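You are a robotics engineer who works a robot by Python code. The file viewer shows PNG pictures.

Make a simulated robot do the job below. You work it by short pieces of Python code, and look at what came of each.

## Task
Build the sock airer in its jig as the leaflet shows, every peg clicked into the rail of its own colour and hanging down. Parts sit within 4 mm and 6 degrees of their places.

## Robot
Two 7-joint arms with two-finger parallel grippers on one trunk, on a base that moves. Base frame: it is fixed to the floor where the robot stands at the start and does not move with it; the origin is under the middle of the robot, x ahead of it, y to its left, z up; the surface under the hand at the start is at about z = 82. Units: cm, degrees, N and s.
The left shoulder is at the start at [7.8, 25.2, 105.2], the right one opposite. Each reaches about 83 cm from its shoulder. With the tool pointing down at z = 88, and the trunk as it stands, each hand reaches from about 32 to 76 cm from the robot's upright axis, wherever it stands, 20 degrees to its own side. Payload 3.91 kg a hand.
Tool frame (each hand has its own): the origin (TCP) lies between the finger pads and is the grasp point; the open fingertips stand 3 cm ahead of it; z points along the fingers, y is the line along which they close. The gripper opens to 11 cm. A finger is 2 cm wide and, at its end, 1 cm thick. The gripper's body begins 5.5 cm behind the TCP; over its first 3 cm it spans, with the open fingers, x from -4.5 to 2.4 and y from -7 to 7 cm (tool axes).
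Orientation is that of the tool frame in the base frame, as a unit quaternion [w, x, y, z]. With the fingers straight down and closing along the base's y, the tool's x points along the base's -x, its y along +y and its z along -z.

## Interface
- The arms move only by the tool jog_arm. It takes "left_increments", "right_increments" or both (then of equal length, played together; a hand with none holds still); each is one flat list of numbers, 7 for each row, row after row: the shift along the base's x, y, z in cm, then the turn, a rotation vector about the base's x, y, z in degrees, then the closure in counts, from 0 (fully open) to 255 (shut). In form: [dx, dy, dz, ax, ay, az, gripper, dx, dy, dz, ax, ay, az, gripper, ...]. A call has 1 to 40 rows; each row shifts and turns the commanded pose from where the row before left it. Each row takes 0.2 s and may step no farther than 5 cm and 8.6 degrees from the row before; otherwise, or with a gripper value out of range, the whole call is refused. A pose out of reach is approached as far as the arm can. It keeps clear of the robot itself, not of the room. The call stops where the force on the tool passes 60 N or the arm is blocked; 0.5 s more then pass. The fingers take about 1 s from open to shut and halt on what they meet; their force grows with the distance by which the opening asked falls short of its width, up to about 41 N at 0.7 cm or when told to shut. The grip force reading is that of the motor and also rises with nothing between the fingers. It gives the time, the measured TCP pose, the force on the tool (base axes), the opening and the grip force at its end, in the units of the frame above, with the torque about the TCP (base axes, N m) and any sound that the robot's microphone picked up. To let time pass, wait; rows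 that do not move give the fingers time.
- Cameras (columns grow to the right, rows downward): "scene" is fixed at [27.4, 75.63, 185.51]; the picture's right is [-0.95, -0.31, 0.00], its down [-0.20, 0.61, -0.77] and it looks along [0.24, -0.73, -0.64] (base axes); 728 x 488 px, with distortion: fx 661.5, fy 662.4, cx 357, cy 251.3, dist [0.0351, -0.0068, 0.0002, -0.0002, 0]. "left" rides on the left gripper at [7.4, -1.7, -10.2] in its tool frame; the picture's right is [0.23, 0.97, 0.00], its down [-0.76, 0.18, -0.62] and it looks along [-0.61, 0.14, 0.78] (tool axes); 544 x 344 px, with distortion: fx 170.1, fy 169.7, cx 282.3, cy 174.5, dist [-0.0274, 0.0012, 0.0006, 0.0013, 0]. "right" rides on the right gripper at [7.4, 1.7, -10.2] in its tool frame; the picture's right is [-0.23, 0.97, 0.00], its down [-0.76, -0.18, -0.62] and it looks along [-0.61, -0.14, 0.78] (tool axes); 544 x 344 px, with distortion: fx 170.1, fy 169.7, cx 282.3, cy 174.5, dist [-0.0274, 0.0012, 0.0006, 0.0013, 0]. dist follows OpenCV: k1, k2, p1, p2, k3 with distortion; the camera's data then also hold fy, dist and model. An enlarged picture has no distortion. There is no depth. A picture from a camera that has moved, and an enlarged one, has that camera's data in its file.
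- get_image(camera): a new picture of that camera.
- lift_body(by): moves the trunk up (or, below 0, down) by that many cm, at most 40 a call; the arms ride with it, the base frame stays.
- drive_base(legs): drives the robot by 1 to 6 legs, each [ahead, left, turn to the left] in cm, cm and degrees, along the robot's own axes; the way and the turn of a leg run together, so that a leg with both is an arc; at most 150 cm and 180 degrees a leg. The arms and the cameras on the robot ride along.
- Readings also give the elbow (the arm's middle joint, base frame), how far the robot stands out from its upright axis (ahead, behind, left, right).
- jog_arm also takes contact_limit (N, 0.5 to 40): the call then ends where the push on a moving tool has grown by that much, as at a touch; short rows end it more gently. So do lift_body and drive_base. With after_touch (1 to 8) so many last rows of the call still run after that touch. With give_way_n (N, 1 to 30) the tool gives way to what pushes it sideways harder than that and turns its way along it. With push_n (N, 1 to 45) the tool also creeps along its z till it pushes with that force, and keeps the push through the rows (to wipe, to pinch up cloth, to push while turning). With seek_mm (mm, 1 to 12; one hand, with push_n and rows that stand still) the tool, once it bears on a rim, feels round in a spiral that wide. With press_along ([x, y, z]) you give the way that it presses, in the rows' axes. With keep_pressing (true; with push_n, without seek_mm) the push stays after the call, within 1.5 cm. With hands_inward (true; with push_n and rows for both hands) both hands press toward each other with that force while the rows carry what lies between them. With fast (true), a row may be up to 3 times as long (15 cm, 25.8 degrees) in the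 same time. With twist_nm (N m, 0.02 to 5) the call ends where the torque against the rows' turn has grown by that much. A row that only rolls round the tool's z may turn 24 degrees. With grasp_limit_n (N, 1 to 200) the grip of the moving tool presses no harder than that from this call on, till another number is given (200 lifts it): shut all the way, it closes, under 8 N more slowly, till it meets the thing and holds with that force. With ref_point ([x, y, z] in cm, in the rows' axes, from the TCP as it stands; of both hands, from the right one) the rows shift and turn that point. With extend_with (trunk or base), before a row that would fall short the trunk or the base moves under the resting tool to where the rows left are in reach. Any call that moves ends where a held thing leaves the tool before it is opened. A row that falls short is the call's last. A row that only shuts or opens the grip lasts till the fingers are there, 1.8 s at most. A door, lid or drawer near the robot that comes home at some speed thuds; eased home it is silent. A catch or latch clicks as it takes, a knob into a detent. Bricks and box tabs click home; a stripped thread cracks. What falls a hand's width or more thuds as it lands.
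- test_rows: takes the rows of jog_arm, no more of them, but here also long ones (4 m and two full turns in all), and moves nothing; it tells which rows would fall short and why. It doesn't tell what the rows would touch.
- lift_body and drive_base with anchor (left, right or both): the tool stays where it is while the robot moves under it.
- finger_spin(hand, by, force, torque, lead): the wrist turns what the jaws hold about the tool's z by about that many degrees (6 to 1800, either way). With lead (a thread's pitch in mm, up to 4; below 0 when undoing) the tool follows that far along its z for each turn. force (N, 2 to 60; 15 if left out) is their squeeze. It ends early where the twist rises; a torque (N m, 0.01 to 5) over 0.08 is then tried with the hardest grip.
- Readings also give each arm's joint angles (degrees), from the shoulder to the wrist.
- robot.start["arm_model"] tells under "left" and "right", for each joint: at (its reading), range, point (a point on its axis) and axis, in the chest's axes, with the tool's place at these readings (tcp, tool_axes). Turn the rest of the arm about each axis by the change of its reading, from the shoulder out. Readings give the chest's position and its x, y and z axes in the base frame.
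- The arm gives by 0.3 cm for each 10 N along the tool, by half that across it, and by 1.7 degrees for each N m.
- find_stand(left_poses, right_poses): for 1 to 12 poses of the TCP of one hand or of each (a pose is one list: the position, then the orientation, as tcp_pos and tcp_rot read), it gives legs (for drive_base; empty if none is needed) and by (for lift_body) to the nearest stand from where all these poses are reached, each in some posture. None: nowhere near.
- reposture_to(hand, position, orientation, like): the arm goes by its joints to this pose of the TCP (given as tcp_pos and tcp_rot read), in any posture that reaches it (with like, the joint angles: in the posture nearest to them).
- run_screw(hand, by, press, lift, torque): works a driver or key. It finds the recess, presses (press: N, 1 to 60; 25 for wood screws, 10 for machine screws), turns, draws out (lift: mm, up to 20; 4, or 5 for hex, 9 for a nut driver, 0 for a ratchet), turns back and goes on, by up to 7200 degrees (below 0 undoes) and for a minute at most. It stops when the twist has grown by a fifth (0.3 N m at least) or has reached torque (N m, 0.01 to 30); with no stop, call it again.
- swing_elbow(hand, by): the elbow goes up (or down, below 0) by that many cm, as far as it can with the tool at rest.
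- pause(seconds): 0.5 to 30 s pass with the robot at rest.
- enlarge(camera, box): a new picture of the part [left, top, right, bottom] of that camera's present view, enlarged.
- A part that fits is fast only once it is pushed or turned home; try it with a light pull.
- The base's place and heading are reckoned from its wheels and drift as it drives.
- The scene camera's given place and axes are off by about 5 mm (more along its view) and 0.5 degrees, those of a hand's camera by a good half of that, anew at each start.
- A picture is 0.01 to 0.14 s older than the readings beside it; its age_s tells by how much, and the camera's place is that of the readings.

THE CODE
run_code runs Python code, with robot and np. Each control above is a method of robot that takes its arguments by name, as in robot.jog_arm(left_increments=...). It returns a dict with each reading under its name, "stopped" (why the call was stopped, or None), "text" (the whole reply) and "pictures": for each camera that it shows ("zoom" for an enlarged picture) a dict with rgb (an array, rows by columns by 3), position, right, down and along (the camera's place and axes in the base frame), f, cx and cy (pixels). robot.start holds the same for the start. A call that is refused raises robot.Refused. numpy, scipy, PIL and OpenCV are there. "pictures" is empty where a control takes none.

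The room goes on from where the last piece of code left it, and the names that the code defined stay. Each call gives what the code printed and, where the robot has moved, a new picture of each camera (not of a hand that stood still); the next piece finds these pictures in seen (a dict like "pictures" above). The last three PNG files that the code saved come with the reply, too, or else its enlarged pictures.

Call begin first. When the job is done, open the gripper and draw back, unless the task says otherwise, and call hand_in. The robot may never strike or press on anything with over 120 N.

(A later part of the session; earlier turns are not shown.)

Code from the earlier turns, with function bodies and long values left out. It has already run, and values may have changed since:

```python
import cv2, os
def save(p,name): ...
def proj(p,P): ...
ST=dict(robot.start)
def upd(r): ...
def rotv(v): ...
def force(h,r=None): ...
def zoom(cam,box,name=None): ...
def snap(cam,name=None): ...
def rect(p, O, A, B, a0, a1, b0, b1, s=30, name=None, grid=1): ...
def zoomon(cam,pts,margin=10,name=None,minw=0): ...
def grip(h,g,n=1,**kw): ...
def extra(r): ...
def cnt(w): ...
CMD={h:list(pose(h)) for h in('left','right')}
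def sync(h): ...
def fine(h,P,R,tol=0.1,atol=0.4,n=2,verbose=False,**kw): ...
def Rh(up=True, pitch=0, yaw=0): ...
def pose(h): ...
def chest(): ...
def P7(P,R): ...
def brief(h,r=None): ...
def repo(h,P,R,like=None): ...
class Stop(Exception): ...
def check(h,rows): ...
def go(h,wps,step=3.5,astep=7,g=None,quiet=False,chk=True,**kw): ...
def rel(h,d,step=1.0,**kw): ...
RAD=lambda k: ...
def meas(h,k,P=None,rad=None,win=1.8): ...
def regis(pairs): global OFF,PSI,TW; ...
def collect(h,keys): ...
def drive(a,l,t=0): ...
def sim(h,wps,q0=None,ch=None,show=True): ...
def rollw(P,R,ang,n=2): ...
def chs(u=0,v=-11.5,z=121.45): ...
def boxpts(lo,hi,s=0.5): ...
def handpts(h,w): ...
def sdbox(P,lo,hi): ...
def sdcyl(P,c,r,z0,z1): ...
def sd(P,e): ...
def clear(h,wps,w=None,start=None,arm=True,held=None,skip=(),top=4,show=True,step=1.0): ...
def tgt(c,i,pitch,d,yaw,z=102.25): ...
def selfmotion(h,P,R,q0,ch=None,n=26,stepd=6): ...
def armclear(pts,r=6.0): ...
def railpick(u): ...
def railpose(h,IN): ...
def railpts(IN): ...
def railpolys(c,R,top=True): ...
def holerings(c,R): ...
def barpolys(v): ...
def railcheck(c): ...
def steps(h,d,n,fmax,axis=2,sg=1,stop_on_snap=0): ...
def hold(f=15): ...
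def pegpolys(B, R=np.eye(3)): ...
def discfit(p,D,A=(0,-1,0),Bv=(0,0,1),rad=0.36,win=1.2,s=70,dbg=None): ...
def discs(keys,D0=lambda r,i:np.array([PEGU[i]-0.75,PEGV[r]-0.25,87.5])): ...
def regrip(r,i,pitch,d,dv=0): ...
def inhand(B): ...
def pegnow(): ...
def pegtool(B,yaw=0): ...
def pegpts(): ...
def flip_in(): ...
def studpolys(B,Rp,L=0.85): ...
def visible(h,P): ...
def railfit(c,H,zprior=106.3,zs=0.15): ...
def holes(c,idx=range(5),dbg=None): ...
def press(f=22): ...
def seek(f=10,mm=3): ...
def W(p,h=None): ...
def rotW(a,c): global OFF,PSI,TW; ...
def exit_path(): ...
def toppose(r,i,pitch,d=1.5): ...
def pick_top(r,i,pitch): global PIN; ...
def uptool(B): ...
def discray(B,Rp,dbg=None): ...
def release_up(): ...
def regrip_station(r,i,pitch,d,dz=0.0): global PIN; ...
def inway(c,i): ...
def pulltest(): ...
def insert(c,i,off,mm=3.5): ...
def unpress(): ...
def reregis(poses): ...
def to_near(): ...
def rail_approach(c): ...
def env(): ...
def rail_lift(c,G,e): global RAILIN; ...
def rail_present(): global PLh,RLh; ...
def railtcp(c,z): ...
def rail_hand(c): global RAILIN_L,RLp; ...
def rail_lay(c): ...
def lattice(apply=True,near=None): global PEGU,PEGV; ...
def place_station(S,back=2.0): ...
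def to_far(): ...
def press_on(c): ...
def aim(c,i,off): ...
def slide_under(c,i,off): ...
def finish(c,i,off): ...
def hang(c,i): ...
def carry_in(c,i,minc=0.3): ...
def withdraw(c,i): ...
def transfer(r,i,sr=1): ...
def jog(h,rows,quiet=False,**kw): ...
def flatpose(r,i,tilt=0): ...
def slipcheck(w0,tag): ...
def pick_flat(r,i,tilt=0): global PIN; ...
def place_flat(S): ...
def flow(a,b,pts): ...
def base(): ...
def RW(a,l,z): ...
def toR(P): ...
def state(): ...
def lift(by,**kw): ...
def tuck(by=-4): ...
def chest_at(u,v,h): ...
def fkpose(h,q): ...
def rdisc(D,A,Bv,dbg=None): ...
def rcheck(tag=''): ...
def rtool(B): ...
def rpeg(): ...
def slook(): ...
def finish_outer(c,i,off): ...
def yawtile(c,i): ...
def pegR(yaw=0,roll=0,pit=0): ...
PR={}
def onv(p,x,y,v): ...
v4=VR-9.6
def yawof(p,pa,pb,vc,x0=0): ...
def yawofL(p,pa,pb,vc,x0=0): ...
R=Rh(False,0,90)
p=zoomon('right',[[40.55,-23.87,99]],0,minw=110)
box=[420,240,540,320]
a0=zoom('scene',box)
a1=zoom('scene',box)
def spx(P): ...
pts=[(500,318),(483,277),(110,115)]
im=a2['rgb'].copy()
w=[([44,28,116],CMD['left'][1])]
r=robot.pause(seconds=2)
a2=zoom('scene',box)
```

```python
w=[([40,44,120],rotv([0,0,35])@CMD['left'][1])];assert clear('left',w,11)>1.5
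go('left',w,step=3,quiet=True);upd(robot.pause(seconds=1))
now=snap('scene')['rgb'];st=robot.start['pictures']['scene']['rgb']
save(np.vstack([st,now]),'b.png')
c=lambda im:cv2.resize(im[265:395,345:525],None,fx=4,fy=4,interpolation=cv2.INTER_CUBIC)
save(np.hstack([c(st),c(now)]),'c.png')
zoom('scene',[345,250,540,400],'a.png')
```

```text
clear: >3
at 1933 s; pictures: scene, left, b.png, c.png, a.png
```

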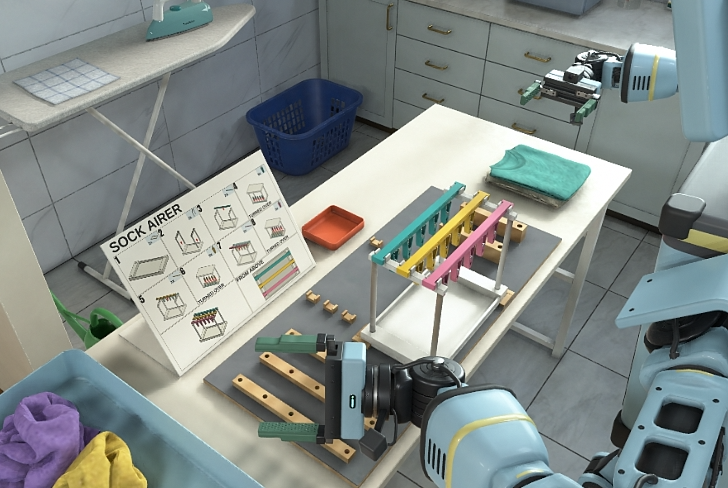

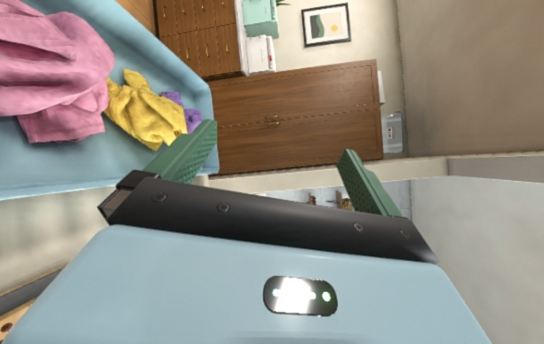

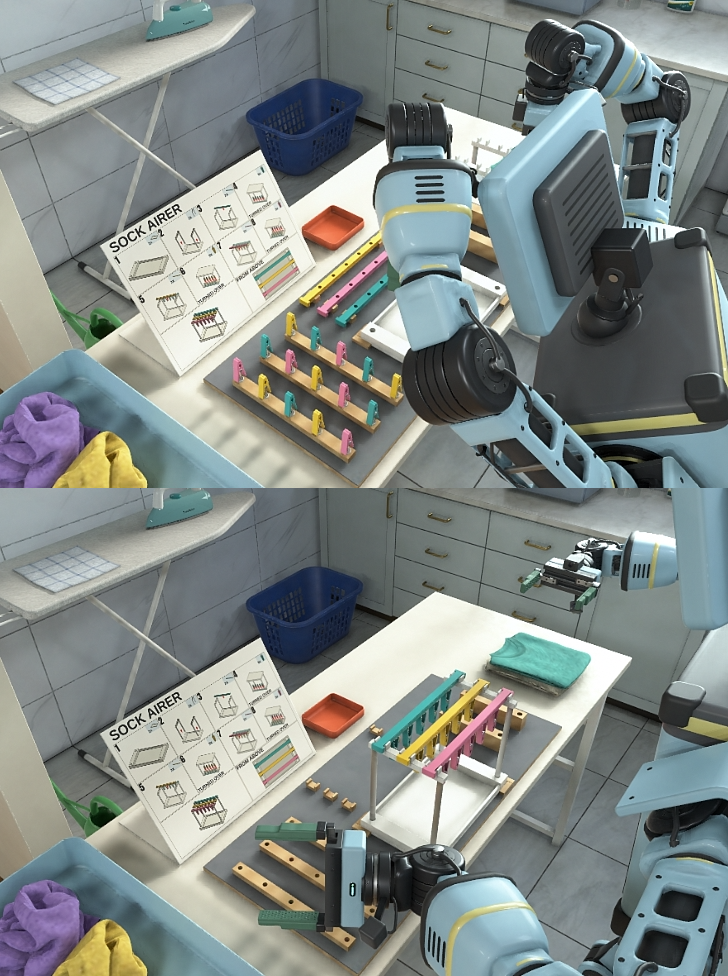

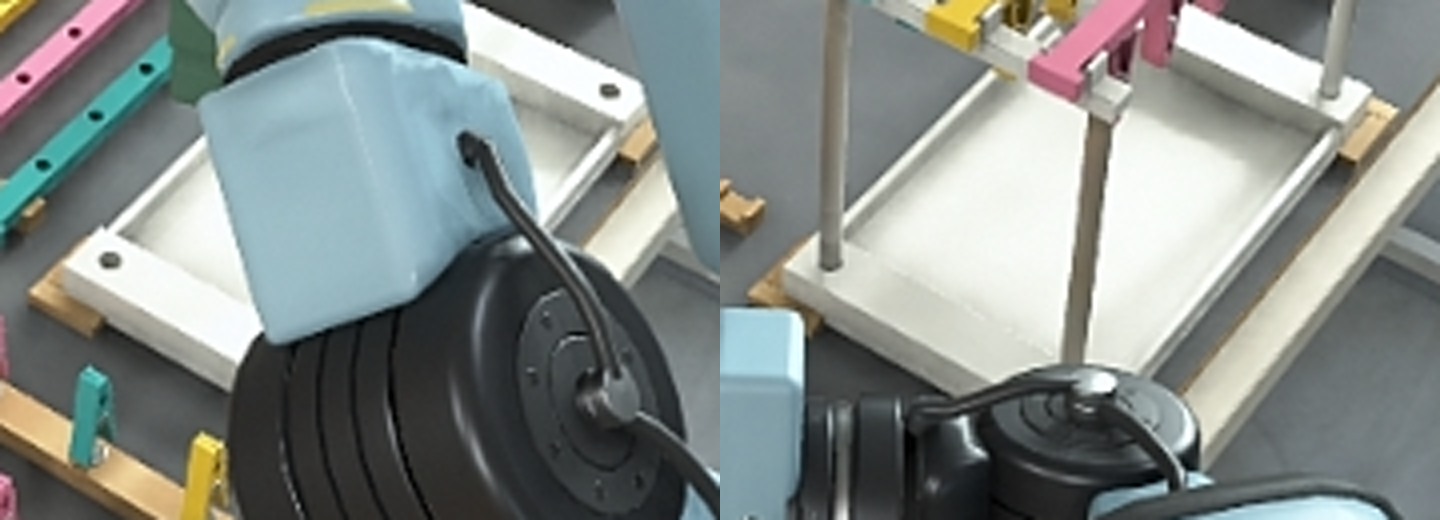

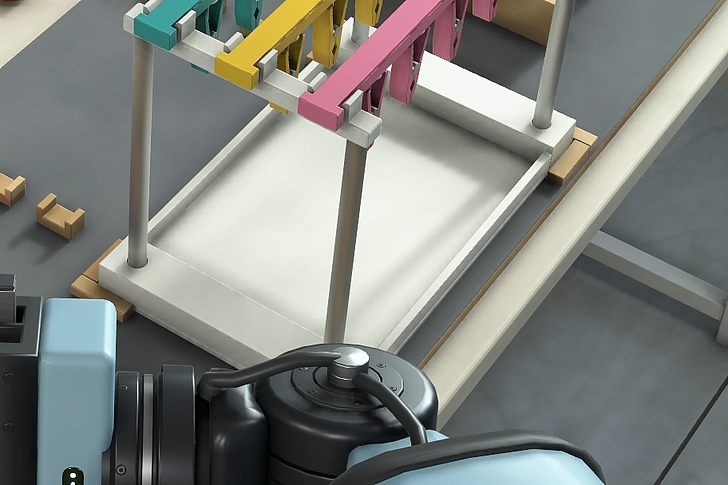

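Request:
hand_in()

```text
Handed in.
```

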